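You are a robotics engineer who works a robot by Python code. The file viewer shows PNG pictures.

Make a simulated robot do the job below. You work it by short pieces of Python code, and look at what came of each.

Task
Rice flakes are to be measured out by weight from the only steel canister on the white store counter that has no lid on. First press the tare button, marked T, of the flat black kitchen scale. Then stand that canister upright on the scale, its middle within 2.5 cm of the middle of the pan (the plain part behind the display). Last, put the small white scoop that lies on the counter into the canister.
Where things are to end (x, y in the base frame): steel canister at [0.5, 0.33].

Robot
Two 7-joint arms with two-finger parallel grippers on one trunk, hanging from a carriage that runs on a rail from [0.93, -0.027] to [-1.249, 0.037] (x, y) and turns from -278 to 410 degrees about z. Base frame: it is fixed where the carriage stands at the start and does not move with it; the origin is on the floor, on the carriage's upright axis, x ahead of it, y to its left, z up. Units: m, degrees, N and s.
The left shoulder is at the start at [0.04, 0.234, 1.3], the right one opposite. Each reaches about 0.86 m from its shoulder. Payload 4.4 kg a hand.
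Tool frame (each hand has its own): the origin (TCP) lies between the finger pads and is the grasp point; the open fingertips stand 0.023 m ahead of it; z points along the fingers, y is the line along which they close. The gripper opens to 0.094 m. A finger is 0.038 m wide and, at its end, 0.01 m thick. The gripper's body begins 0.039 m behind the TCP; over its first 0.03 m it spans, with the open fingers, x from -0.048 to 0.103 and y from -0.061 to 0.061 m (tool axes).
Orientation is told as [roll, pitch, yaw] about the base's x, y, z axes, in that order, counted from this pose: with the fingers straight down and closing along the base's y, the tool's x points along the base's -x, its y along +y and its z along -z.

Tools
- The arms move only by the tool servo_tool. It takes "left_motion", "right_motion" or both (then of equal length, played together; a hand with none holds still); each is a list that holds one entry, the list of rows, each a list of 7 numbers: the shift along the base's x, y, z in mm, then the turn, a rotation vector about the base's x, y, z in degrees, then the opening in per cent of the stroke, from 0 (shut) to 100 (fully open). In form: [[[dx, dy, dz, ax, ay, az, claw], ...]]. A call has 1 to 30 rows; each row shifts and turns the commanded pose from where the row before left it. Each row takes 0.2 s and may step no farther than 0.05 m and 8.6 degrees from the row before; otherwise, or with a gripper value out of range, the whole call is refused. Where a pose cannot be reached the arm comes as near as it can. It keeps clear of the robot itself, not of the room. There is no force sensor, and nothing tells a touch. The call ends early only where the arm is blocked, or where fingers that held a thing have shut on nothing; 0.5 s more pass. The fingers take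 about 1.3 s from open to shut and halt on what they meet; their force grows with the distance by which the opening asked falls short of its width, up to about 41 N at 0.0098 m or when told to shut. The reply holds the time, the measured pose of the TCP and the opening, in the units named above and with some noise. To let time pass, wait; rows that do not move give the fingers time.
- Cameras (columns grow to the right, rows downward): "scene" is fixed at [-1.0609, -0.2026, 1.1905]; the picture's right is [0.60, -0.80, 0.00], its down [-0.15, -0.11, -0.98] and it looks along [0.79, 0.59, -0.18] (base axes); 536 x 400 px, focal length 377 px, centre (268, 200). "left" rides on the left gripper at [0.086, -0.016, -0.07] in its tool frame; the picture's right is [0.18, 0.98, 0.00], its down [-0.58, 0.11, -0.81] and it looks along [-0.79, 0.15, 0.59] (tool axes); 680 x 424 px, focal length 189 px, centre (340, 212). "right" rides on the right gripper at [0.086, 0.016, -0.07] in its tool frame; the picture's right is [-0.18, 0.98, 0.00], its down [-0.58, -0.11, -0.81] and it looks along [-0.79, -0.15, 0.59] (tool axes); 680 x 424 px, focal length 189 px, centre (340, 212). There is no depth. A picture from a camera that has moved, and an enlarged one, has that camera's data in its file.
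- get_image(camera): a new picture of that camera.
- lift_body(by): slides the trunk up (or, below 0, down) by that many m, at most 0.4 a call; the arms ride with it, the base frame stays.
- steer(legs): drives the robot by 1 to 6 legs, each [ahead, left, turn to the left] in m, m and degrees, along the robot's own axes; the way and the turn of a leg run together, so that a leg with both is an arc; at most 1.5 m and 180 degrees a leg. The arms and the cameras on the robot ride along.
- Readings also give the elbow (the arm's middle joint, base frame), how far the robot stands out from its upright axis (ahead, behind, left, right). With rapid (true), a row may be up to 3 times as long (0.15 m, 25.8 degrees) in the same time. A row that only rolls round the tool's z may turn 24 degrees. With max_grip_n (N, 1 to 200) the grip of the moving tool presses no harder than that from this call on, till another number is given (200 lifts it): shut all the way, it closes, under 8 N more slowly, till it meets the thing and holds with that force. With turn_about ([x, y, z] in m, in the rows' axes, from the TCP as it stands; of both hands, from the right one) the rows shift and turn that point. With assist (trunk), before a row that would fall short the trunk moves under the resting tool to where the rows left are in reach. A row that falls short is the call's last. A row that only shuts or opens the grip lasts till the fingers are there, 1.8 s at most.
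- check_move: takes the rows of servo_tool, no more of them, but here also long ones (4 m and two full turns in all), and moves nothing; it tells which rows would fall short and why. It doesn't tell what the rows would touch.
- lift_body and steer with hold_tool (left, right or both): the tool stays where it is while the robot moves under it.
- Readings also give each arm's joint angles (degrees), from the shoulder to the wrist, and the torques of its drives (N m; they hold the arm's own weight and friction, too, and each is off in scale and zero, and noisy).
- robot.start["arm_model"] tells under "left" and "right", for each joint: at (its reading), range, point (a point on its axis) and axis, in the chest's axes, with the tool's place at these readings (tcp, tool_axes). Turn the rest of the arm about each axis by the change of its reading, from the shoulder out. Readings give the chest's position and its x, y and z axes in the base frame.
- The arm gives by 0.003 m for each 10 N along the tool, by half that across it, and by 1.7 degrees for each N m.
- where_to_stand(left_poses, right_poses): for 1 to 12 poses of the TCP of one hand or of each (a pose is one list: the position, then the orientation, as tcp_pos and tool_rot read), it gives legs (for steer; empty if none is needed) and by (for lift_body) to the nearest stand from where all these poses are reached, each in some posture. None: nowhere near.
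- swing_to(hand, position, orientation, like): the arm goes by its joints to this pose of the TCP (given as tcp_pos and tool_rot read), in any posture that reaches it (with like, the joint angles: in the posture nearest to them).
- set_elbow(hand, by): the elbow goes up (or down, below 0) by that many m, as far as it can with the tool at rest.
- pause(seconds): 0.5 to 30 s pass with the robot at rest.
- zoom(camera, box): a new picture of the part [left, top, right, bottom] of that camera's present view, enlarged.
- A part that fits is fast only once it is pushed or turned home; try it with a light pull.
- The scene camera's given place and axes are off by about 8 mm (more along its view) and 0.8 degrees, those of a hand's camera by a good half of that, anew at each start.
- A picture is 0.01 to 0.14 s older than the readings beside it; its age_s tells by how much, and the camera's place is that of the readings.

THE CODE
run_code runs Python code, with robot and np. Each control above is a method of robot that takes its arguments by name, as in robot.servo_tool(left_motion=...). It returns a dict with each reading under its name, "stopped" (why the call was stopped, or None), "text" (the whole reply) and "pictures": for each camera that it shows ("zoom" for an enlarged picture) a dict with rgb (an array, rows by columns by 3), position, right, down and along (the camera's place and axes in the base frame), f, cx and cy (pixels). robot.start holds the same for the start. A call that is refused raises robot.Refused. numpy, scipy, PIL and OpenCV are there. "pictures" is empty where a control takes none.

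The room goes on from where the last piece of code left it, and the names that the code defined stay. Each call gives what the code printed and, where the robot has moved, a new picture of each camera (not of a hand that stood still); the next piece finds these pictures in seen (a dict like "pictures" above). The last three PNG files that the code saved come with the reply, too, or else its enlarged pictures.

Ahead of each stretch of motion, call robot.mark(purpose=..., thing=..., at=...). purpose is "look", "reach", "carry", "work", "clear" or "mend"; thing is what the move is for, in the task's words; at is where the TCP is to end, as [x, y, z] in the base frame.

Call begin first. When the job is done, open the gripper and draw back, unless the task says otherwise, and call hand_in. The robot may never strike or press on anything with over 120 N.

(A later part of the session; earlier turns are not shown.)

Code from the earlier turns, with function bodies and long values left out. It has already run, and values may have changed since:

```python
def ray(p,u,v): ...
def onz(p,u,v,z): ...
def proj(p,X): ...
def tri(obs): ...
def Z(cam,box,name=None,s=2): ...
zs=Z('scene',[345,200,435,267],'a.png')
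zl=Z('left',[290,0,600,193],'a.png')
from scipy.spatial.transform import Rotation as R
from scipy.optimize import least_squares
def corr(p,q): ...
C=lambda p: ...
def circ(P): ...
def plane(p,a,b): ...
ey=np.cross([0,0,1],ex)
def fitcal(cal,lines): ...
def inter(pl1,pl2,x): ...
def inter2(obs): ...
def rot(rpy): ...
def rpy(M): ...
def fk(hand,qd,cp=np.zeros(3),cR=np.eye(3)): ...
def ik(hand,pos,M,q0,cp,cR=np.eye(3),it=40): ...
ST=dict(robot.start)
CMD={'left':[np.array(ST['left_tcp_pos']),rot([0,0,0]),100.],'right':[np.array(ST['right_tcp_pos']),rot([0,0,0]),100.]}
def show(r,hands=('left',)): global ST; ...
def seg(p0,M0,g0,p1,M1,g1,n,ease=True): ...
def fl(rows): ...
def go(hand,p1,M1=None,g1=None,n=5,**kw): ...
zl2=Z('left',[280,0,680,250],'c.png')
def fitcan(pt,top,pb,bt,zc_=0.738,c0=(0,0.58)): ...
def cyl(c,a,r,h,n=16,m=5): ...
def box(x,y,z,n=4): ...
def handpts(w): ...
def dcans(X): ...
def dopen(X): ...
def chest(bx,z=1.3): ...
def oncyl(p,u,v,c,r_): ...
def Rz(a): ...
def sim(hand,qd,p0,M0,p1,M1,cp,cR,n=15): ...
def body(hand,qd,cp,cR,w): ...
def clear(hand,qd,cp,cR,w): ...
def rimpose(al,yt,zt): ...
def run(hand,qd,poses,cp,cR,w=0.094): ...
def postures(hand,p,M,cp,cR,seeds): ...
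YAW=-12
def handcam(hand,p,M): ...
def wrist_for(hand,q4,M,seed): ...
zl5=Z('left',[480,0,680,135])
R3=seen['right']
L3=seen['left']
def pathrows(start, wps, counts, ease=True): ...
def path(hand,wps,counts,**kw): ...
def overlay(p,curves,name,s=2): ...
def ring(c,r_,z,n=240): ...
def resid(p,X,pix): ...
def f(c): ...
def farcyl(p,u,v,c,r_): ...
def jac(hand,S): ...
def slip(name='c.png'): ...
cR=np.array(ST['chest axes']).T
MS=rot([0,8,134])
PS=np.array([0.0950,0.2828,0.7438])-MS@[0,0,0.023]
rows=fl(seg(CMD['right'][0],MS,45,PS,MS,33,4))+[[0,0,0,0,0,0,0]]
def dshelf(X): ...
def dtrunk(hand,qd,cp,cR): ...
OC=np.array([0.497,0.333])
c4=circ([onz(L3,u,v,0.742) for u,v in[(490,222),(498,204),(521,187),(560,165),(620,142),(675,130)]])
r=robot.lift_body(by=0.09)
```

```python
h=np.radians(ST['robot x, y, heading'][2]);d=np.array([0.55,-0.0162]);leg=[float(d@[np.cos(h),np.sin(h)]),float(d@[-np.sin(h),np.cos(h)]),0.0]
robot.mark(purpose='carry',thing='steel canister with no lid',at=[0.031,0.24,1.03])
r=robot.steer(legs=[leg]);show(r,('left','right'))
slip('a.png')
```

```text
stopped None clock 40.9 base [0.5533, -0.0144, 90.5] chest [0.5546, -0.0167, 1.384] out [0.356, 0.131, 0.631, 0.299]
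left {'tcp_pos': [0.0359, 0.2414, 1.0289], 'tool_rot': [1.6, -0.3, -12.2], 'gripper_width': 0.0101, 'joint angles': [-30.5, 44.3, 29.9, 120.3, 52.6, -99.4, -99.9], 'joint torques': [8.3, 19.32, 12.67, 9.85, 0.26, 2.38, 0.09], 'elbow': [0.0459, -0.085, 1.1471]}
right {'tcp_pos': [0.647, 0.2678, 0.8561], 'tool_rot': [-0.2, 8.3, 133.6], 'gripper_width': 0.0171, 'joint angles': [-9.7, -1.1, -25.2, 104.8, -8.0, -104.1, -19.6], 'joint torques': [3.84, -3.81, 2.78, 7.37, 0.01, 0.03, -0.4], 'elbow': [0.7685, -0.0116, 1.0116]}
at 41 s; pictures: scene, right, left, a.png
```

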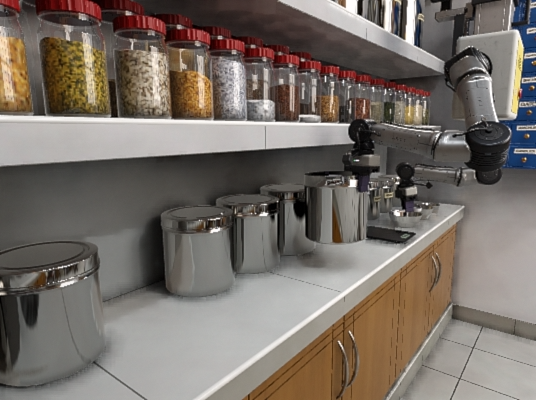

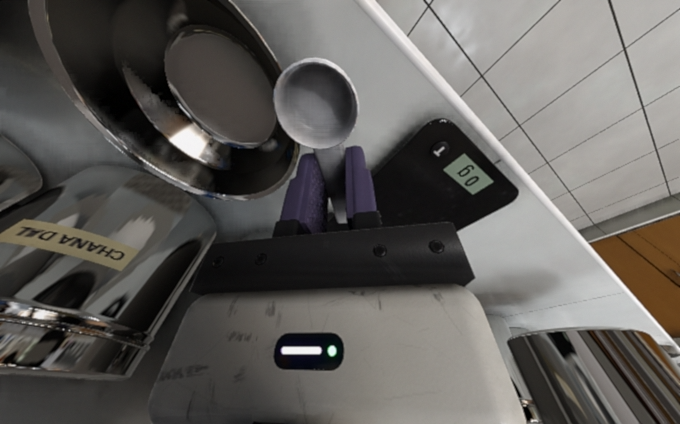

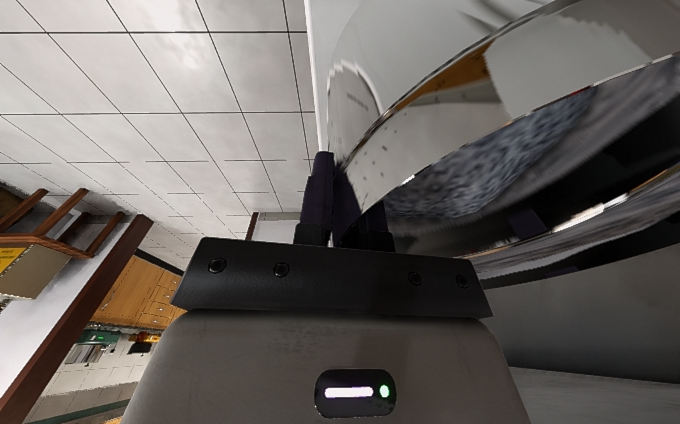

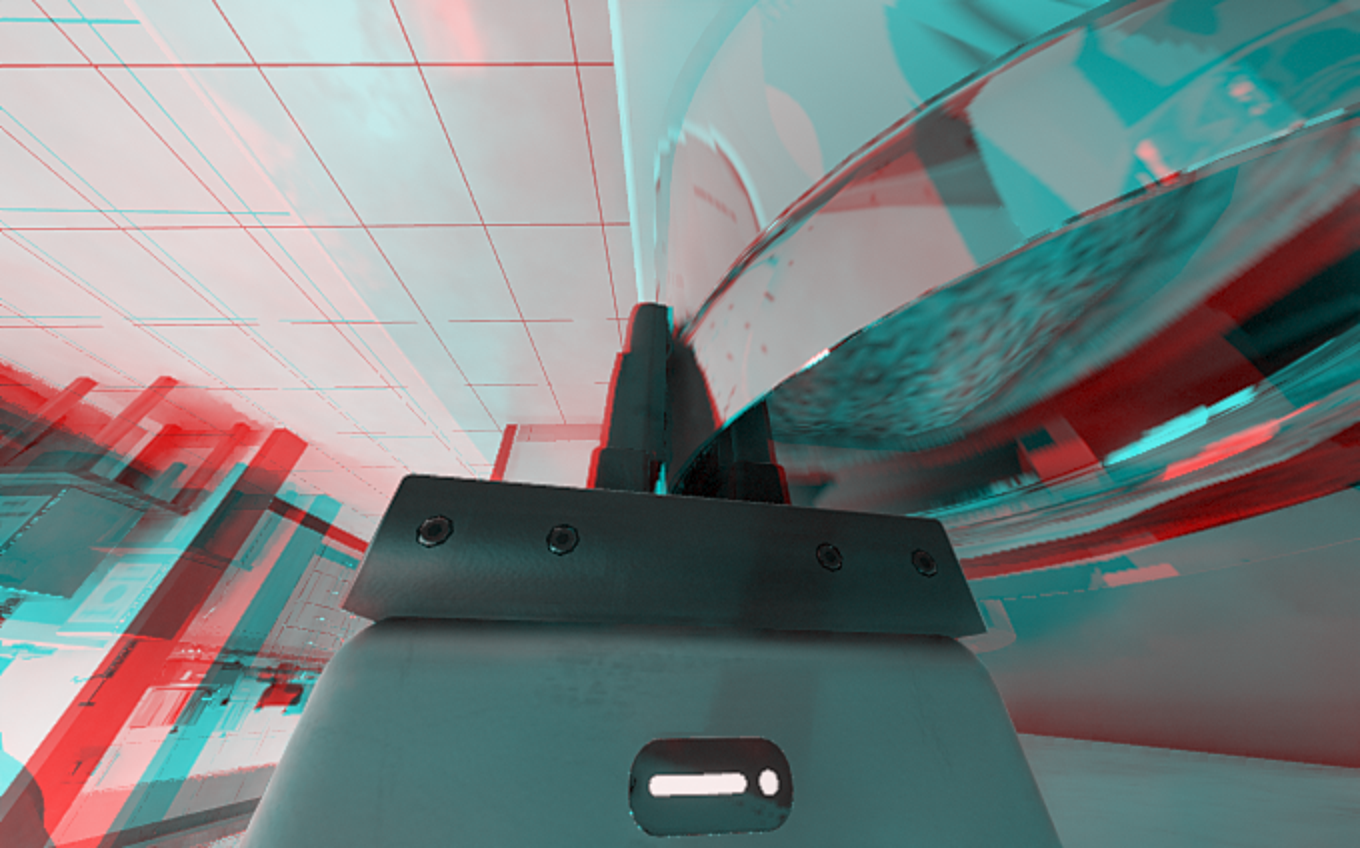

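```python
cp=np.array(ST['chest position']);cR=np.array(ST['chest axes']).T
R4=seen['right'];print('scale by right cam',onz(R4,440,150,0.760),onz(R4,517,195,0.757),onz(R4,440,119,0.757))
for h_ in('left','right'): CMD[h_]=[np.array(ST[h_+'_tcp_pos']),rot(ST[h_+'_tool_rot']),0.]
wps=[([0.25,0.235,0.975],rot([2,0,YAW]),0),([0.477,0.237,0.963],rot([2.5,0,YAW]),0)]
_=run('left',ST['left_joint angles'],[w_[:2] for w_ in wps],cp,cR,0.01)
print(robot.check_move(left_motion=[pathrows(CMD['left'],wps,[9,9])])['text'])
robot.mark(purpose='carry',thing='small white scoop',at=[0.715,0.255,0.915])
r=go('right',[0.715,0.255,0.915],rot([0,4,145]),n=5)
robot.mark(purpose='carry',thing='steel canister with no lid',at=wps[-1][0])
r=path('left',wps,[9,9],max_grip_n=200)
zs9=Z('scene',[325,150,445,255],'a.png')
zr10=Z('right',[330,90,630,330],'b.png')
```

```text
scale by right cam [0.5587 0.2283 0.76  ] [0.4313 0.2141 0.757 ] [0.5819 0.21   0.757 ]
   l [0.25  0.235 0.975] [ -21.   31.   -4.  135.   28. -104.  -78.] 0.0 [ 0.13 -0.07  1.07]  shelf:wr 76 cans:body 192 open:body 122 counter:fing 211
   l [0.477 0.237 0.963] [  -3.   15.  -44.  128.    8. -113.  -53.] 0.0 [0.25 0.02 1.02]  shelf:wr 62 cans:body 200 open:fing 1 counter:fing 199
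max step 33.4 0.1
every row is in reach
stopped None clock 42.3 base [0.5536, -0.0144, 90.5] chest [0.5546, -0.0168, 1.384] out [0.33, 0.134, 0.632, 0.35]
right {'tcp_pos': [0.7143, 0.2557, 0.9151], 'tool_rot': [0.2, 4.1, 145.2], 'gripper_width': 0.0171, 'joint angles': [-13.0, 9.0, -21.7, 121.6, 1.5, -109.6, -31.3], 'joint torques': [3.35, -0.44, 3.82, 7.29, -0.1, 0.07, -0.32], 'elbow': [0.8339, -0.0316, 1.0175]}
max step 33.4 0.1
every row is in reach
stopped None clock 46.9 base [0.5536, -0.0144, 90.5] chest [0.5539, -0.0179, 1.3833] out [0.329, 0.094, 0.343, 0.347]
left {'tcp_pos': [0.4763, 0.2334, 0.9631], 'tool_rot': [2.4, -0.2, -12.2], 'gripper_width': 0.0106, 'joint angles': [-9.3, 7.6, -37.2, 128.3, -0.6, -114.1, -65.0], 'joint torques': [9.72, -7.12, -1.5, 15.39, -1.0, 2.3, 0.06], 'elbow': [0.2878, -0.0109, 1.0105]}
aim [0.477 0.237 0.963] [  2.5   0.  -12. ]
at 47 s; pictures: scene, right, left, a.png, b.png
```

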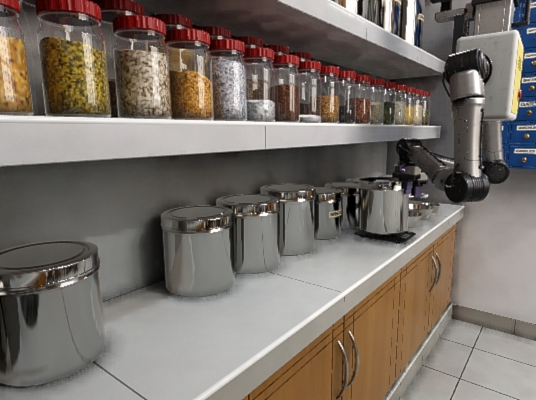

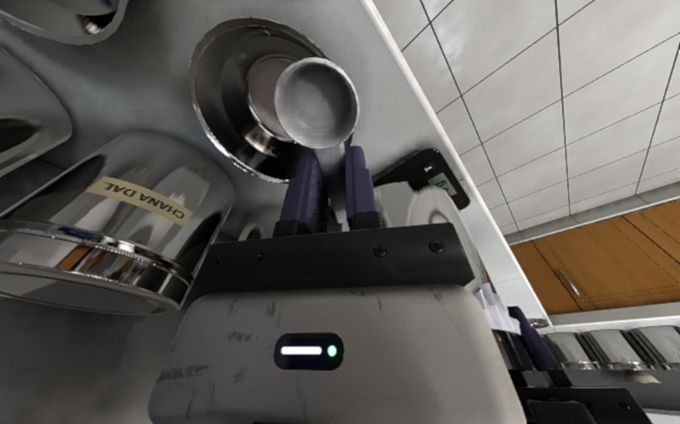

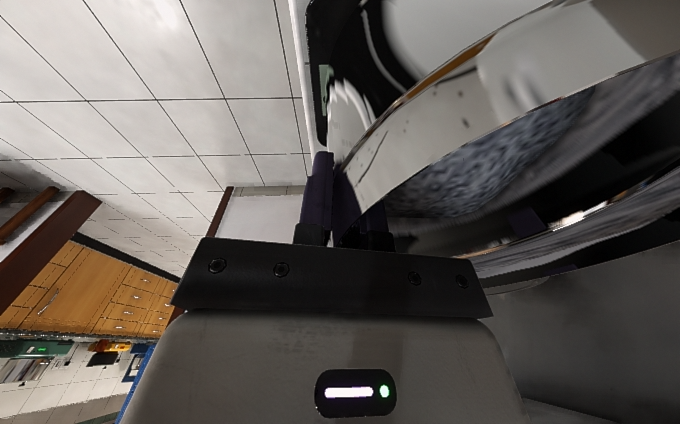

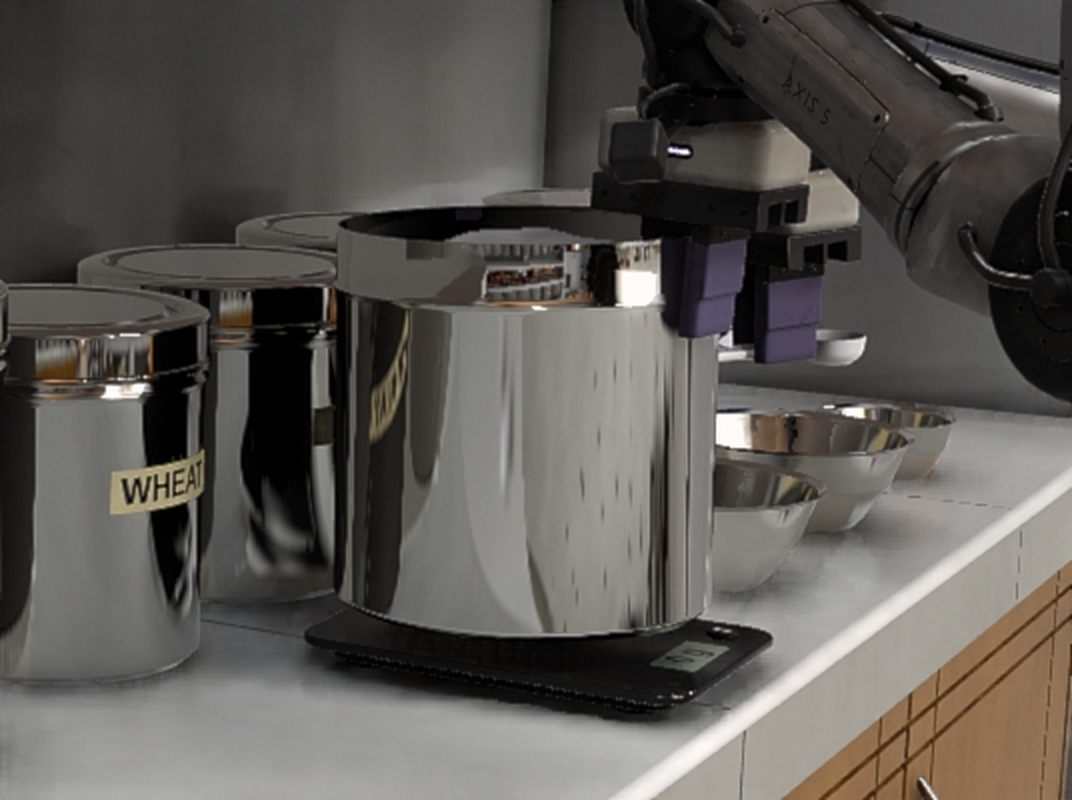

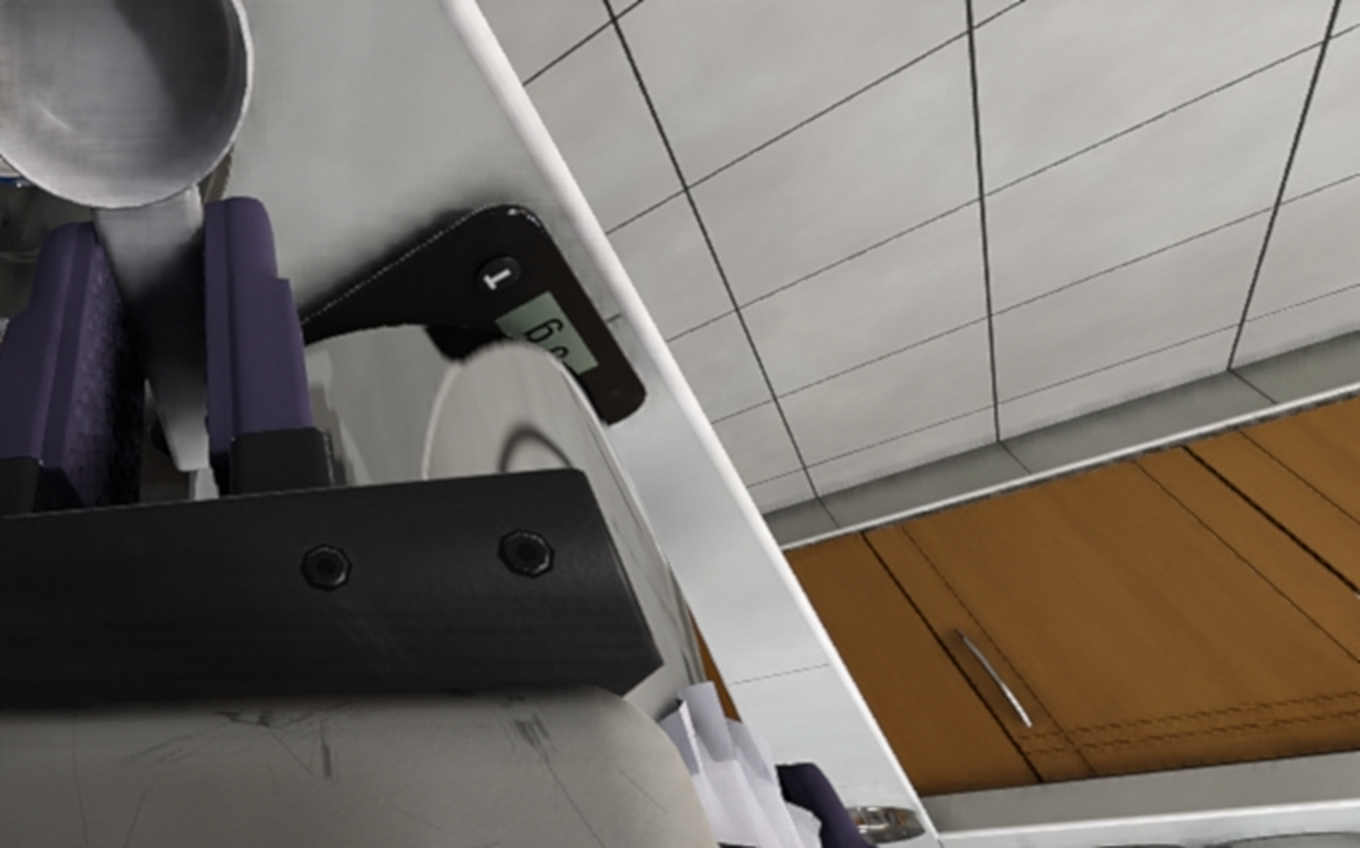

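```python
zl10=Z('left',[280,0,520,170],'a.png')
def cring(c,r_,hh,n=2000):
    M=R.from_rotvec([c[3],c[4],0]).as_matrix();return ring([0,0],r_,hh,n)@M.T+c[:3]
topS=[(338,224),(370,212),(430,207),(520,205),(580,207),(370,236),(450,242),(540,244),(640,240)]
botS=[(338,596),(380,618),(450,632),(530,638),(610,635),(670,626),(702,610)]
botR=[(310,342),(360,329),(420,324),(480,329),(530,344),(570,372),(595,405)]
def f(c):
    top=cring(c,0.1015,0.215);bo=cring(c,0.0995,0.002)
    return resid(C(zs9),top,topS)+resid(C(zs9),bo,botS)+resid(zr10,bo,botR)
s=least_squares(f,[0.497,0.33,0.775,0,0],x_scale=0.01);print(s.x[:3],np.degrees(s.x[3:]),np.round(s.fun,1));cfit=s.x
print('button by right cam',onz(zr10,498/2,274/2,0.760))
Lp=np.array(ST['left_tcp_pos']);LM=rot(ST['left_tool_rot'])
Mc=rot([2.4-4.3,0,-12.2]);print('from hand',Lp+Mc@[0.002,0.1,0.185])
overlay(zl10,[cring(cfit,0.0995,0.002,200),ring([0.553,0.229],0.009,0.76,20)],'a.png')
```

```text
[0.5007 0.3256 0.7754] [-2.0575  0.5003] [-0.8  0.7  0.3 -0.4 -1.4  1.2  1.2  1.7  1.6  1.2 -1.  -0.8 -0.7 -1.2
 -1.3 -2.5  0.6  0.5  0.  -0.   0.1 -0.2  2.5]
button by right cam [0.5582 0.2276 0.76  ]
from hand [0.4942 0.3255 0.7749]
at 47 s; pictures: a.png
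```

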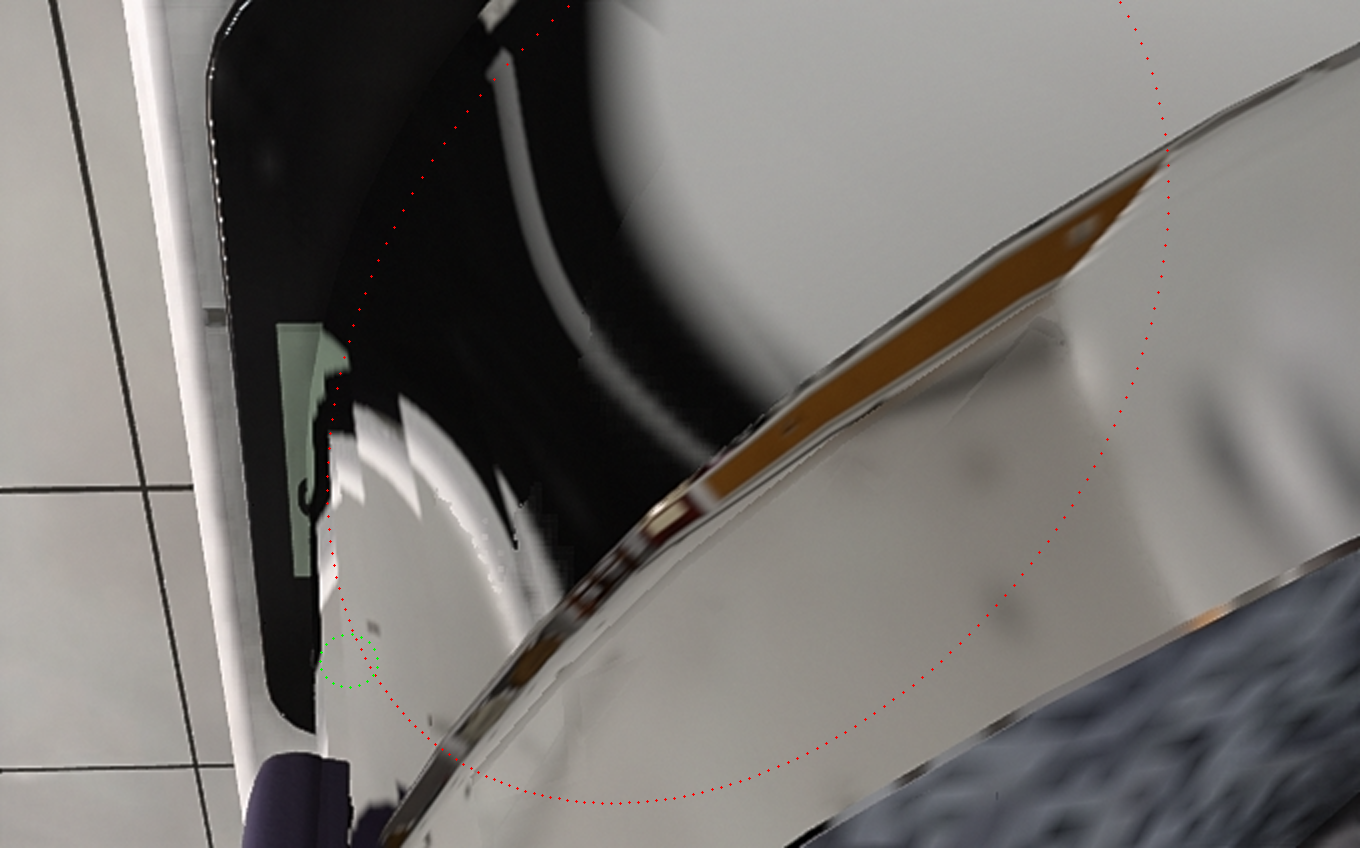

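```python
CMD['left']=[np.array(ST['left_tcp_pos']),rot(ST['left_tool_rot']),0.];P=CMD['left'][0]
wps=[(P+[0.0005,0.0065,-0.012],rot([3.3,0,-12.2]),0),(P+[0,0.0045,-0.018],rot([3.0,0,-12.2]),0),(P+[0,0.003,-0.023],rot([0.5,0,-12.2]),0)]
robot.mark(purpose='carry',thing='steel canister with no lid',at=[float(x) for x in wps[-1][0]])
r=path('left',wps,[3,2,3],max_grip_n=200)
zs9=Z('scene',[325,150,445,255],'a.png')
zr10=Z('right',[370,130,500,230],'b.png')
slip('c.png')
```

```text
max step 5.9 1.1
every row is in reach
stopped None clock 48.8 base [0.5536, -0.0144, 90.5] chest [0.5541, -0.0176, 1.3834] out [0.329, 0.094, 0.343, 0.347]
left {'tcp_pos': [0.4764, 0.2379, 0.9428], 'tool_rot': [0.8, 0.0, -11.9], 'gripper_width': 0.0078, 'joint angles': [-9.1, 7.8, -36.6, 124.4, 0.4, -111.7, -64.7], 'joint torques': [8.11, -5.13, -0.92, 13.54, -0.98, 1.7, 0.0], 'elbow': [0.2827, -0.0125, 1.0107]}
aim [0.4763 0.2364 0.9401] [  0.5   0.  -12.2]
at 49 s; pictures: scene, left, a.png, b.png, c.png
```

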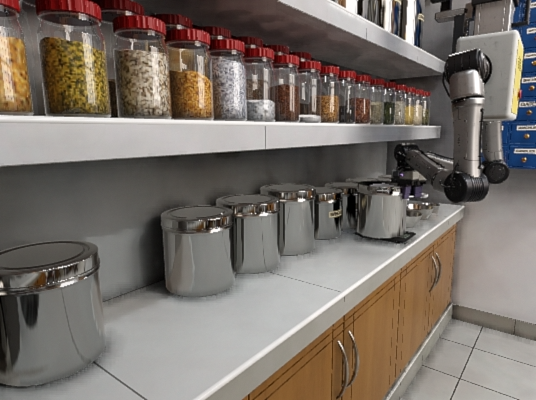

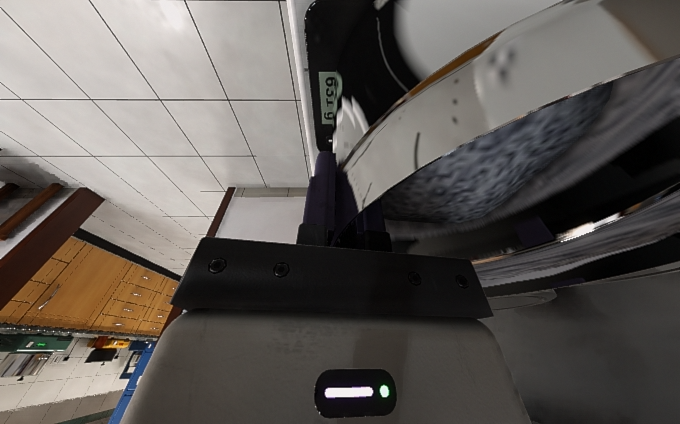

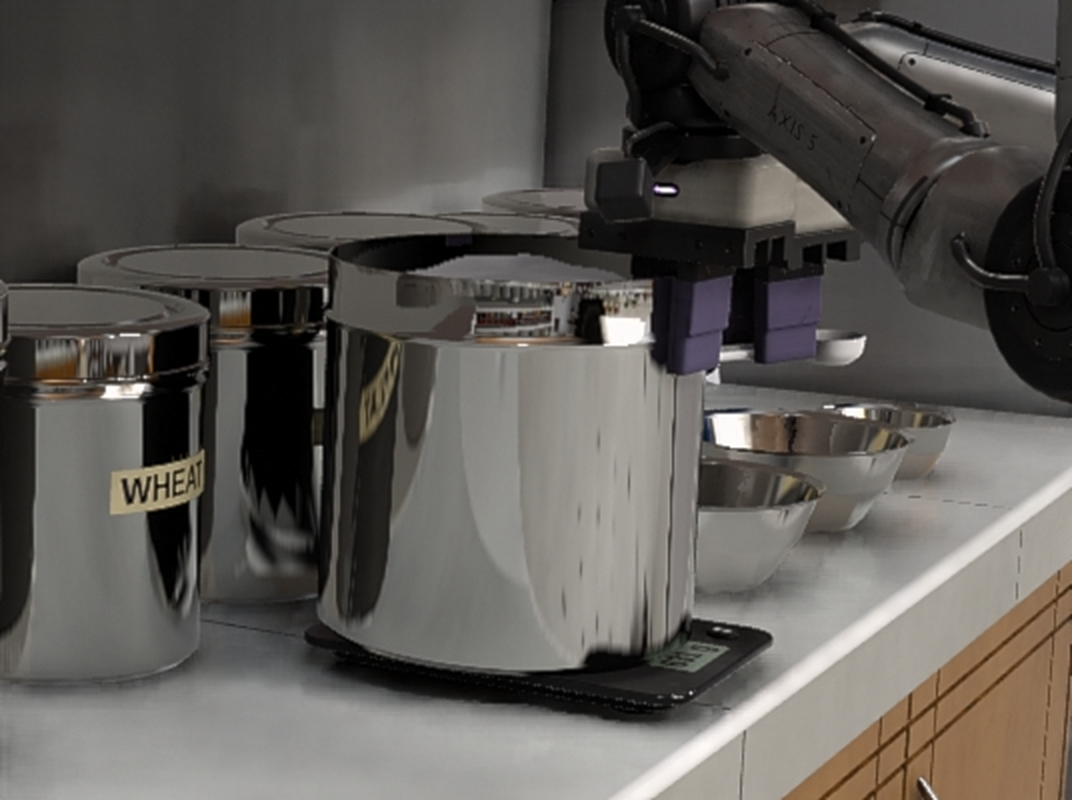

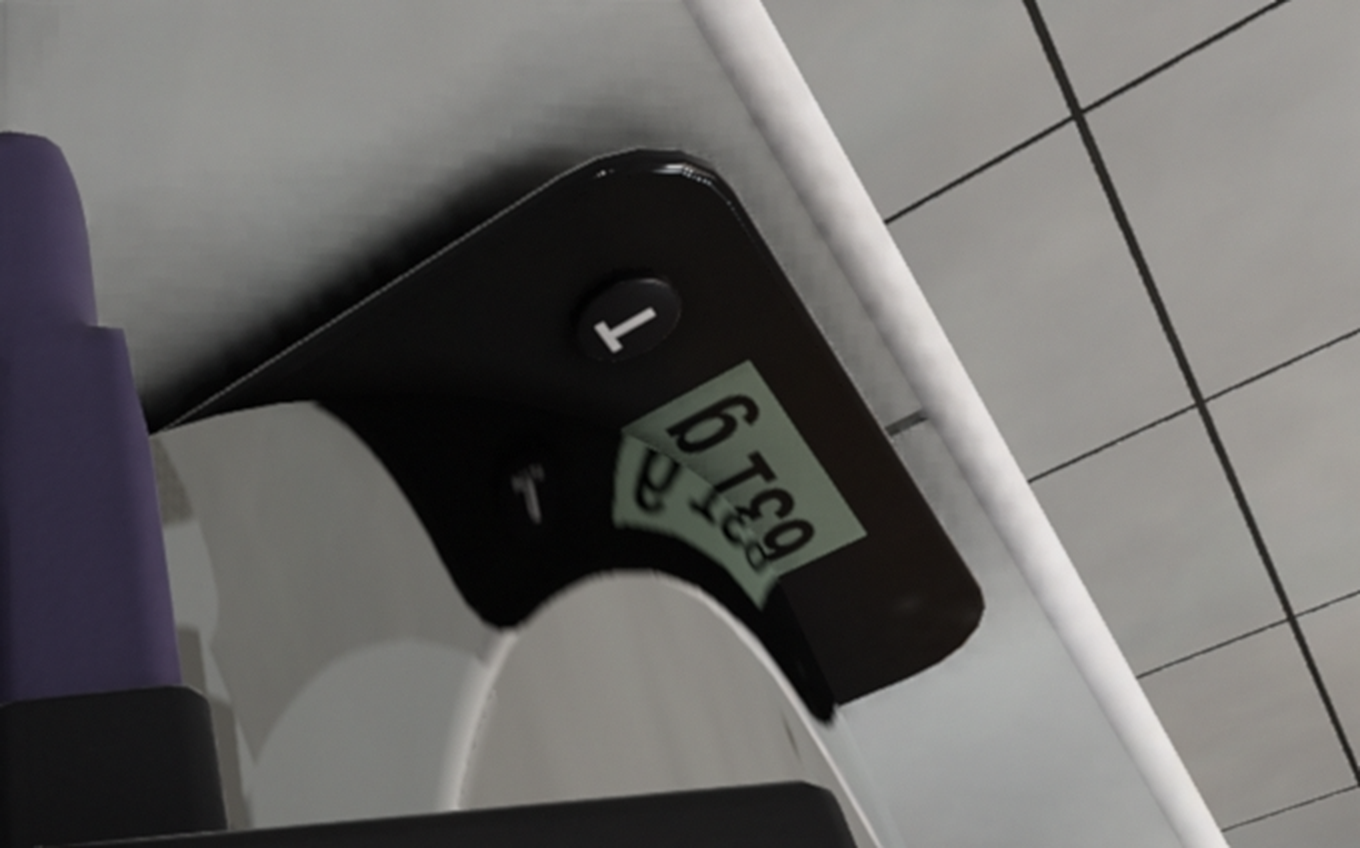

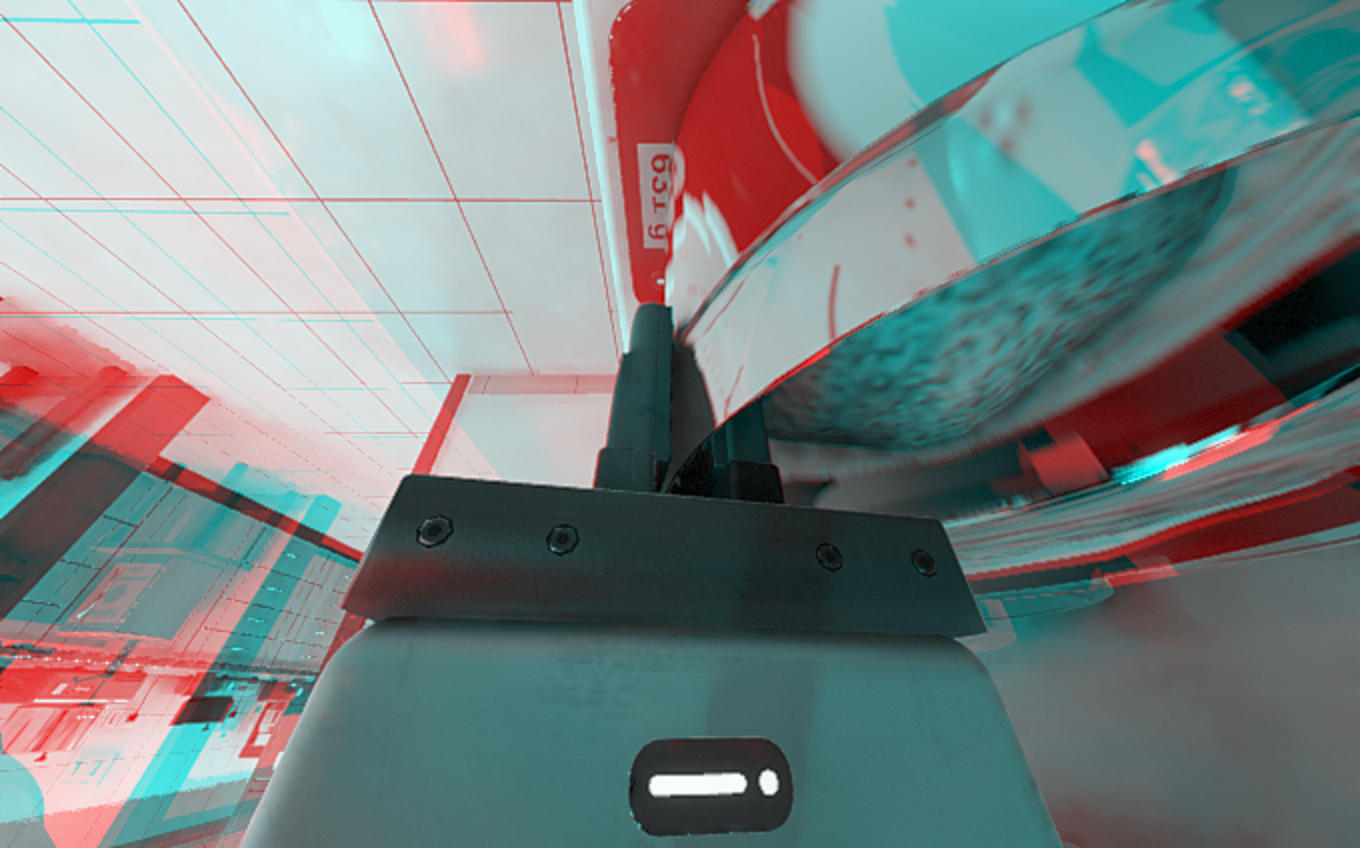

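```python
robot.mark(purpose='clear',thing='steel canister with no lid',at=[0.476,0.237,1.013])
r=robot.servo_tool(left_motion=[[[0,0,0,0,0,0,45]]],max_grip_n=200);show(r)
if r['left_gripper_width']>0.035:
    r=robot.lift_body(by=0.07);show(r,('left','right'))
zs9=Z('scene',[325,130,445,255],'a.png')
zl11=Z('left',[280,0,680,300],'b.png')
```

```text
stopped None clock 50.4 base [0.5536, -0.0144, 90.5] chest [0.5521, -0.0161, 1.3818] out [0.33, 0.094, 0.343, 0.347]
left {'tcp_pos': [0.4754, 0.2373, 0.9407], 'tool_rot': [0.3, 0.4, -11.9], 'gripper_width': 0.043, 'joint angles': [-9.2, 7.8, -36.9, 124.0, 0.2, -111.7, -64.5], 'joint torques': [2.81, -2.6, -1.37, 7.3, -0.13, 0.17, 0.06], 'elbow': [0.2845, -0.0148, 1.0089]}
stopped None clock 51.8 base [0.5536, -0.0144, 90.5] chest [0.5512, -0.0158, 1.4531] out [0.33, 0.094, 0.343, 0.347]
left {'tcp_pos': [0.476, 0.2363, 1.01], 'tool_rot': [0.3, 0.4, -12.0], 'gripper_width': 0.043, 'joint angles': [-9.5, 7.8, -36.7, 123.8, 0.1, -111.4, -64.8], 'joint torques': [3.27, -2.64, -1.17, 7.23, -0.05, 0.04, 0.04], 'elbow': [0.2862, -0.0104, 1.081]}
right {'tcp_pos': [0.7117, 0.2568, 0.9836], 'tool_rot': [0.0, 3.7, 145.1], 'gripper_width': 0.0171, 'joint angles': [-13.3, 8.9, -21.6, 121.7, 1.3, -109.2, -31.3], 'joint torques': [3.29, 0.41, 3.63, 7.47, 0.0, 0.07, -0.38], 'elbow': [0.8341, -0.0294, 1.0868]}
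at 52 s; pictures: scene, right, left, a.png, b.png
```

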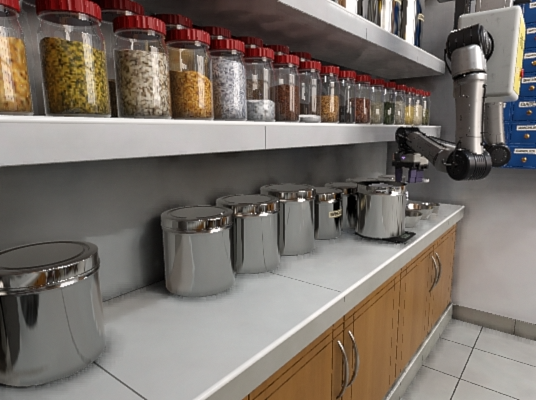

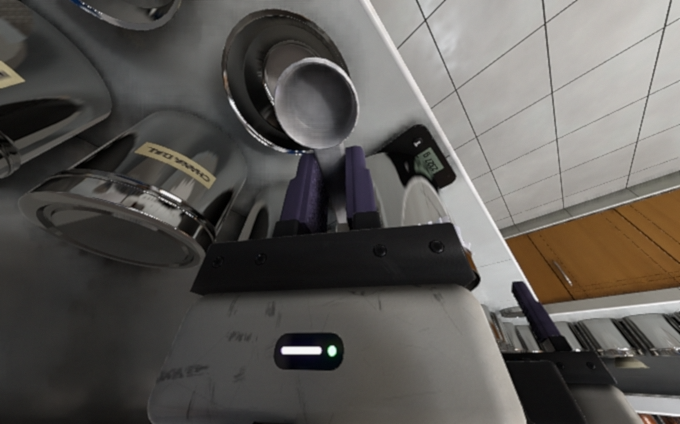

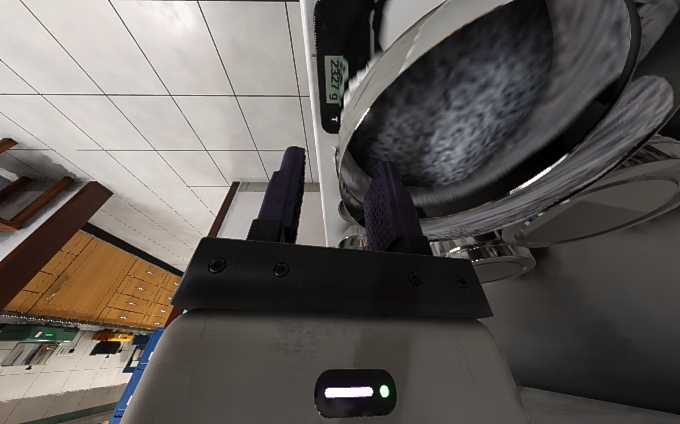

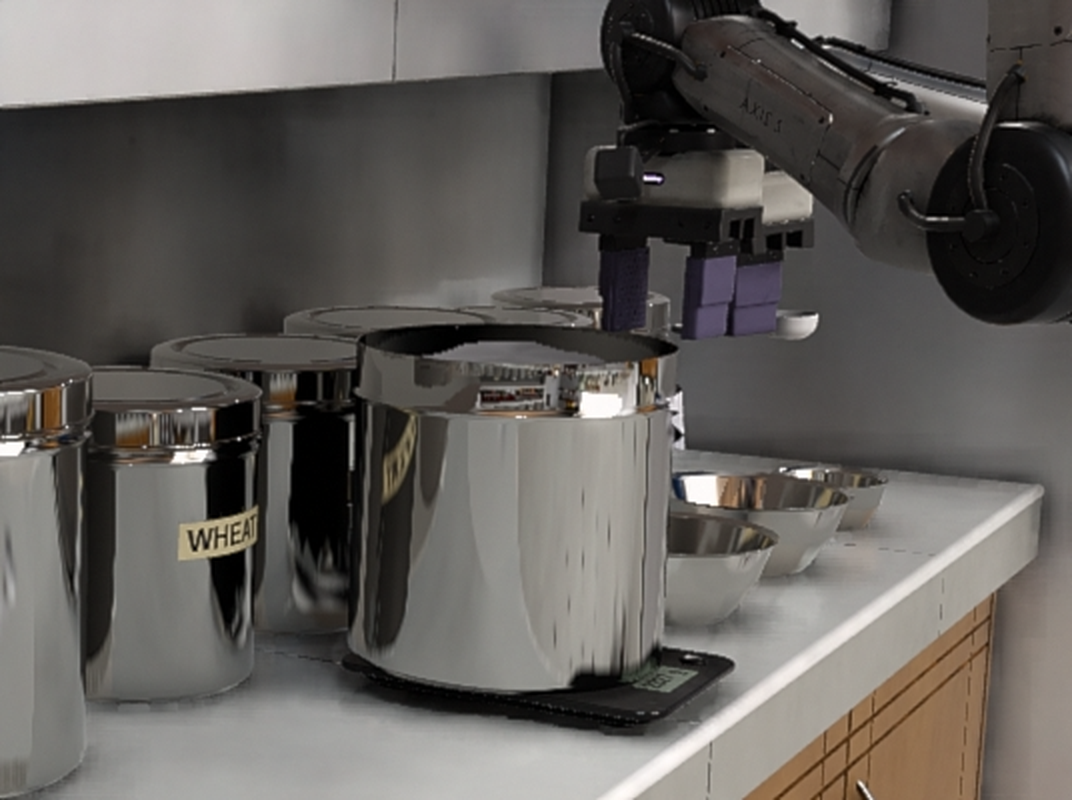

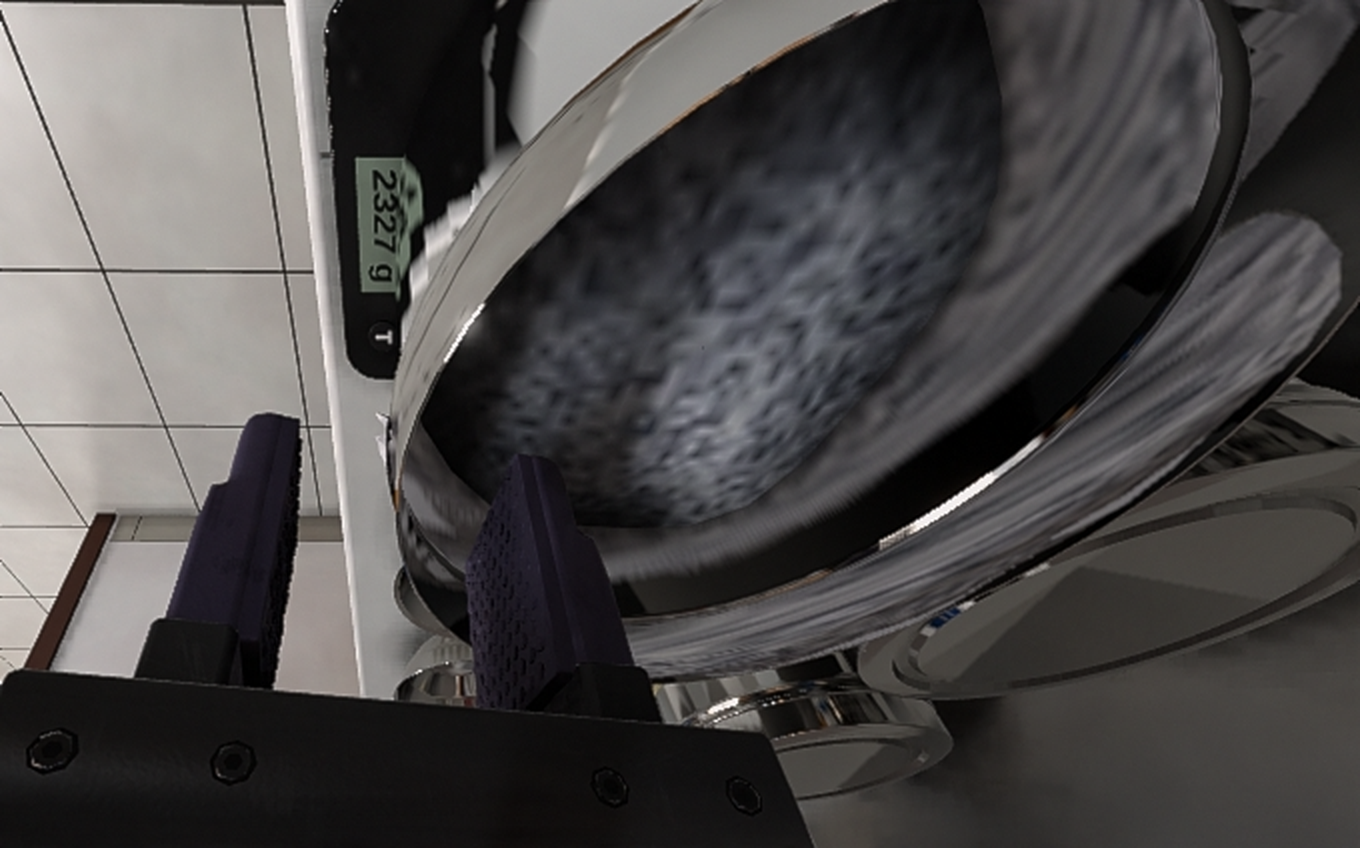

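```python
rimL=[(885,3),(750,70),(620,165),(520,260),(450,350),(410,440),(397,520),(420,590),(460,635),(700,683),(830,655),(1000,590),(1150,495),(1280,390),(1355,302)]
rimS=[(358,341),(400,327),(480,324),(560,327),(640,336),(677,350),(630,360),(540,362),(450,359),(390,352)]
botS=[(348,655),(400,678),(470,689),(540,691),(600,685)]
def f(c):
    top=ring(c[:2],0.1012,c[2],2000);bo=ring(c[:2],0.0995,0.7595,2000)
    return resid(zl11,top,rimL)+resid(C(zs9),top,rimS)+resid(C(zs9),bo,botS)
s=least_squares(f,[0.497,0.335,0.973],x_scale=0.01);print(s.x,np.round(s.fun,1));OC=s.x[:2].copy();OZ=s.x[2]
for u,v in[(430,440),(480,495),(600,527),(720,515),(830,420),(930,310),(990,200),(1000,100),(982,5)]: print(farcyl(zl11,u/2,v/2,OC,0.1))
cp=np.array(ST['chest position']);cR=np.array(ST['chest axes']).T
# scoop in the tool frame
hd=np.array([-0.695,0.719,0]);sd=np.array([0.719,0.695,0])
SC=np.vstack([ring([0.128,0.2485],0.02,0.757,16),ring([0.128,0.2485],0.011,0.739,8)]+[[np.array([0.0655,0.3135,0.739])+sd*k] for k in(-.008,.008)]);SC=(SC-PS)@MS;print(SC.min(0),SC.max(0))
def handpts(w):
    return {'fing':np.vstack([box((-.019,.019),(s*w/2,s*(w/2+.013)),(-.039,.023),6) for s in(1,-1)]),
     'body':np.vstack([box((-.027,.027),(-.058,.058),(-.058,-.039),9),box((-.03,.03),(-.055,.055),(-.092,-.058),6),box((-.05,-.03),(-.022,.022),(-.085,-.048))]),
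     'cam':box((.068,.105),(-.034,.002),(-.095,-.053)),'scoop':SC}
for yaw in(200,225,250):
    print(yaw);u=Rz(yaw)@[-1,0,0]
    c=np.r_[OC,0]
    b=run('right',ST['right_joint angles'],[([0.67,0.258,1.015],rot([0,8,165])),([0.57,0.285,1.015],rot([0,15,(yaw+165)/2])),(c-0.015*u+[0,-0.012,1.005],R.from_euler('x',14,degrees=True).as_matrix()@rot([0,8,yaw])),(c-0.015*u+[0,-0.004,0.945],R.from_euler('x',8,degrees=True).as_matrix()@rot([0,8,yaw])),(c-0.015*u+[0,0,0.912],rot([0,9,yaw]))],cp,cR,0.03);print('   trunk',dtrunk('right',b,cp,cR))
a=run('left',ST['left_joint angles'],[([0.40,0.21,1.015],rot([0,0,-12])),([0.24,0.20,1.0],rot([0,0,-12]))],cp,cR,0.09)
```

```text
[0.494  0.3392 0.9732] [ 0.3  0.8  0.5  0.7  1.2  0.9  1.3  0.2  0.3  2.9  2.5  2.8  0.9  1.2
  0.7 -0.5 -1.5 -1.8 -2.2 -2.3  1.9  0.7 -0.2  0.3  0.5  1.3 -0.7 -1.8
 -3.  -4.3]
[0.5415 0.2513 0.8758]
[0.5722 0.277  0.88  ]
[0.5939 0.3424 0.8831]
[0.5773 0.3945 0.8924]
[0.5356 0.4302 0.8759]
[0.4886 0.4391 0.8744]
[0.4533 0.4306 0.8753]
[0.4296 0.4158 0.8713]
[0.4104 0.3942 0.8715]
[-0.0428 -0.0199  0.0138] [0.0688 0.0199 0.0359]
200
   r [0.67  0.258 1.015] [  11.   27.  -56.  123.   24. -113.  -11.] 0.0 [0.93 0.11 1.12]  shelf:wr 23 cans:body 189 open:scoop 54 counter:scoop 247
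   r [0.57  0.285 1.015] [  34.   15.  -81.  109.   35. -113.   -8.] 0.0 [0.85 0.24 1.15]  shelf:wr 15 cans:fing 165 open:fing 15 counter:scoop 243
   r [0.48  0.322 1.005] [  41.    5.  -90.   98.   24. -101.  -18.] 0.0 [0.79 0.27 1.17]  shelf:elb -8 cans:scoop 132 open:scoop 44 counter:fing 233
   r [0.48  0.33  0.945] [ 38.   4. -90.  87.  27. -92. -23.] 0.0 [0.78 0.26 1.16]  shelf:elb 5 cans:scoop 111 open:body 18 counter:scoop 175
   r [0.48  0.334 0.912] [ 37.   2. -88.  77.  33. -88. -29.] 0.0 [0.76 0.25 1.15]  shelf:elb 11 cans:body 104 open:cam 16 counter:scoop 144
   trunk 0.031
225
   r [0.67  0.258 1.015] [  11.   27.  -56.  123.   24. -113.  -11.] 0.0 [0.93 0.11 1.12]  shelf:wr 23 cans:body 189 open:scoop 54 counter:scoop 247
   r [0.57  0.285 1.015] [  33.   15.  -81.  110.   30. -113.  -21.] 0.0 [0.85 0.23 1.15]  shelf:wr 23 cans:fing 162 open:fing 15 counter:scoop 243
   r [0.483 0.317 1.005] [ 42.   6. -93. 101.  22. -99. -40.] 0.0 [0.79 0.28 1.17]  shelf:elb -13 cans:scoop 125 open:scoop 43 counter:scoop 230
   r [0.483 0.325 0.945] [ 39.   5. -93.  90.  25. -89. -45.] 0.0 [0.79 0.26 1.16]  shelf:elb 1 cans:scoop 102 open:body 17 counter:scoop 173
   r [0.483 0.329 0.912] [ 38.   4. -91.  81.  32. -85. -50.] 0.0 [0.78 0.26 1.16]  shelf:elb 6 cans:cam 89 open:cam 16 counter:scoop 144
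   trunk 0.035
250
   r [0.67  0.258 1.015] [  11.   27.  -56.  123.   24. -113.  -11.] 0.0 [0.93 0.11 1.12]  shelf:wr 23 cans:body 189 open:scoop 54 counter:scoop 247
   r [0.57  0.285 1.015] [  32.   16.  -80.  111.   26. -112.  -34.] 0.0 [0.86 0.22 1.14]  shelf:cam 25 cans:scoop 159 open:scoop 14 counter:scoop 243
   r [0.489 0.313 1.005] [ 43.   8. -96. 104.  21. -96. -63.] 0.0 [0.81 0.28 1.18]  shelf:elb -18 cans:scoop 125 open:scoop 42 counter:scoop 229
   r [0.489 0.321 0.945] [ 40.   7. -96.  93.  24. -86. -67.] 0.0 [0.8  0.27 1.17]  shelf:elb -5 cans:scoop 100 open:body 18 counter:scoop 172
   r [0.489 0.325 0.912] [ 39.   6. -94.  85.  31. -81. -72.] 0.0 [0.79 0.26 1.16]  shelf:elb 1 cans:cam 83 open:cam 16 counter:scoop 144
   trunk 0.041
   l [0.4   0.21  1.015] [ -16.   17.  -29.  132.    6. -110.  -67.] 0.0 [ 0.22 -0.05  1.1 ]  shelf:wr 86 cans:fing 214 open:fing 19 counter:scoop 239
   l [0.24 0.2  1.  ] [-29.  34.  -6. 131.  26. -95. -77.] 0.0 [ 0.11 -0.1   1.16]  shelf:wr 104 cans:fing 223 open:fing 138 counter:scoop 224
at 52 s; pictures: none, as the robot has not moved
```

```python
OC=np.array([0.4955,0.3375]);c=np.r_[OC,0];L11=robot.get_image(camera='left')['pictures']['left']
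Rx=lambda a:R.from_euler('x',a,degrees=True).as_matrix()
for yaw in(215,240):
    print(yaw);u=Rz(yaw)@[-1,0,0]
    W=[([0.675,0.268,1.012],Rx(10)@rot([0,-2,168])),([0.575,0.295,1.018],Rx(15)@rot([0,0,(yaw+170)/2])),(c-0.015*u+[0,-0.008,1.0],Rx(14)@rot([0,5,yaw])),(c-0.015*u+[0,-0.003,0.95],Rx(7)@rot([0,8,yaw])),(c-0.015*u+[0,0,0.912],rot([0,9,yaw])),(c-0.015*u+[0,0,0.895],rot([0,9,yaw]))]
    b=run('right',ST['right_joint angles'],W,cp,cR,0.03);print('   trunk',dtrunk('right',b,cp,cR))
a=run('left',ST['left_joint angles'],[([0.41,0.195,1.014],rot([0,0,-12])),([0.27,0.14,0.98],rot([0,0,-5]))],cp,cR,0.09)
```

```text
215
   r [0.675 0.268 1.012] [ -11.   15.  -31.  127.    2. -101.  -43.] 0.0 [ 0.86 -0.02  1.09]  shelf:body 46 cans:fing 182 open:scoop 51 counter:scoop 232
   r [0.575 0.295 1.018] [   1.    9.  -48.  118.   -5. -103.  -55.] 0.0 [0.82 0.06 1.08]  shelf:body 29 cans:fing 152 open:fing 15 counter:scoop 245
   r [0.483 0.321 1.   ] [  13.   -1.  -60.  100.   -6. -102.  -66.] 0.0 [0.75 0.12 1.09]  shelf:wr 16 cans:scoop 123 open:scoop 45 counter:scoop 228
   r [0.483 0.326 0.95 ] [ 13.  -2. -59.  90.  -3. -98. -67.] 0.0 [0.74 0.12 1.09]  shelf:wr 9 cans:scoop 105 open:body 20 counter:scoop 179
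   r [0.483 0.329 0.912] [ 14.  -4. -56.  80.   1. -94. -69.] 0.0 [0.73 0.13 1.1 ]  shelf:wr 32 cans:cam 97 open:cam 16 counter:scoop 144
   r [0.483 0.329 0.895] [ 14.  -4. -57.  77.   1. -91. -69.] 0.0 [0.73 0.13 1.1 ]  shelf:wr 49 cans:cam 91 open:cam 14 counter:scoop 127
   trunk 0.014
240
   r [0.675 0.268 1.012] [ -11.   15.  -31.  127.    2. -101.  -43.] 0.0 [ 0.86 -0.02  1.09]  shelf:body 46 cans:fing 182 open:scoop 51 counter:scoop 232
   r [0.575 0.295 1.018] [   4.   11.  -51.  118.   -2. -103.  -63.] 0.0 [0.83 0.07 1.08]  shelf:body 27 cans:scoop 146 open:fing 14 counter:fing 247
   r [0.488 0.317 1.   ] [  17.    4.  -67.  102.   -0. -101.  -83.] 0.0 [0.78 0.15 1.1 ]  shelf:cam 25 cans:scoop 119 open:scoop 44 counter:scoop 226
   r [0.488 0.322 0.95 ] [ 17.   3. -66.  93.   2. -95. -84.] 0.0 [0.77 0.15 1.1 ]  shelf:wr 19 cans:scoop 100 open:body 21 counter:scoop 178
   r [0.488 0.325 0.912] [ 17.   1. -64.  84.   7. -91. -87.] 0.0 [0.76 0.15 1.1 ]  shelf:wr 32 cans:cam 85 open:cam 16 counter:scoop 144
   r [0.488 0.325 0.895] [ 17.   1. -64.  81.   7. -88. -87.] 0.0 [0.76 0.15 1.1 ]  shelf:wr 49 cans:cam 77 open:cam 14 counter:scoop 127
   trunk 0.026
   l [0.41  0.195 1.014] [ -18.   17.  -31.  133.    4. -109.  -66.] 0.0 [ 0.23 -0.06  1.1 ]  shelf:wr 100 cans:fing 228 open:fing 18 counter:scoop 238
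   l [0.27 0.14 0.98] [-38.  32. -10. 134.  17. -89. -67.] 0.0 [ 0.13 -0.15  1.18]  shelf:wr 162 cans:body 288 open:fing 145 counter:scoop 204
at 52 s; pictures: none, as the robot has not moved
```

```python
yaw=240;u=Rz(yaw)@[-1,0,0]
CMD['left']=[np.array(ST['left_tcp_pos']),rot(ST['left_tool_rot']),45.];CMD['right']=[np.array(ST['right_tcp_pos']),rot(ST['right_tool_rot']),0.]
WR=[([0.675,0.268,1.014],Rx(10)@rot([0,-2,168]),0),([0.575,0.295,1.020],Rx(15)@rot([0,0,205]),0),(c-0.015*u+[0,-0.008,1.0],Rx(15)@rot([0,5,yaw]),0)]
WL=[([0.41,0.195,1.014],rot([0,0,-12]),65),([0.32,0.155,1.0],rot([0,0,-8]),85),([0.27,0.14,0.985],rot([0,0,-5]),100)]
rr=pathrows(CMD['right'],WR,[5,5,7]);rl=pathrows(CMD['left'],WL,[5,5,7])
ck=robot.check_move(left_motion=[rl],right_motion=[rr]);print(ck['text'])
if 'every row is in reach' in ck['text'] and np.linalg.norm(np.array(rr)[:,3:6],axis=1).max()<8.6:
    robot.mark(purpose='carry',thing='small white scoop',at=[float(x) for x in WR[-1][0]])
    r=robot.servo_tool(left_motion=[rl],right_motion=[rr]);show(r,('left','right'))
    CMD['right']=[np.array(WR[-1][0]),WR[-1][1],0];CMD['left']=[np.array(WL[-1][0]),WL[-1][1],100]
    print(clear('right',ST['right_joint angles'],np.array(ST['chest position']),np.array(ST['chest axes']).T,0.017))
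    zs9=Z('scene',[325,120,455,255],'a.png')
```

```text
max step 24.2 8.3
max step 22.7 1.0
every row is in reach
stopped None clock 56.4 base [0.5536, -0.0144, 90.5] chest [0.5519, -0.0156, 1.455] out [0.394, 0.209, 0.507, 0.306]
left {'tcp_pos': [0.2699, 0.1421, 0.986], 'tool_rot': [0.2, -0.2, -5.3], 'gripper_width': 0.0919, 'joint angles': [-37.7, 32.4, -10.2, 134.2, 18.2, -88.7, -66.9], 'joint torques': [-3.16, 5.9, 0.72, 6.7, 0.0, 0.13, 0.04], 'elbow': [0.1243, -0.1503, 1.1855]}
right {'tcp_pos': [0.4901, 0.3142, 1.001], 'tool_rot': [-7.8, 18.2, -121.6], 'gripper_width': 0.0171, 'joint angles': [17.7, 4.4, -67.6, 102.4, -1.0, -100.1, -82.2], 'joint torques': [8.51, -6.4, 5.97, 7.33, -0.35, 0.25, -0.34], 'elbow': [0.7888, 0.1505, 1.1011]}
 shelf:cam 22 cans:scoop 119 open:scoop 46 counter:scoop 226
at 56 s; pictures: scene, right, left, a.png
```

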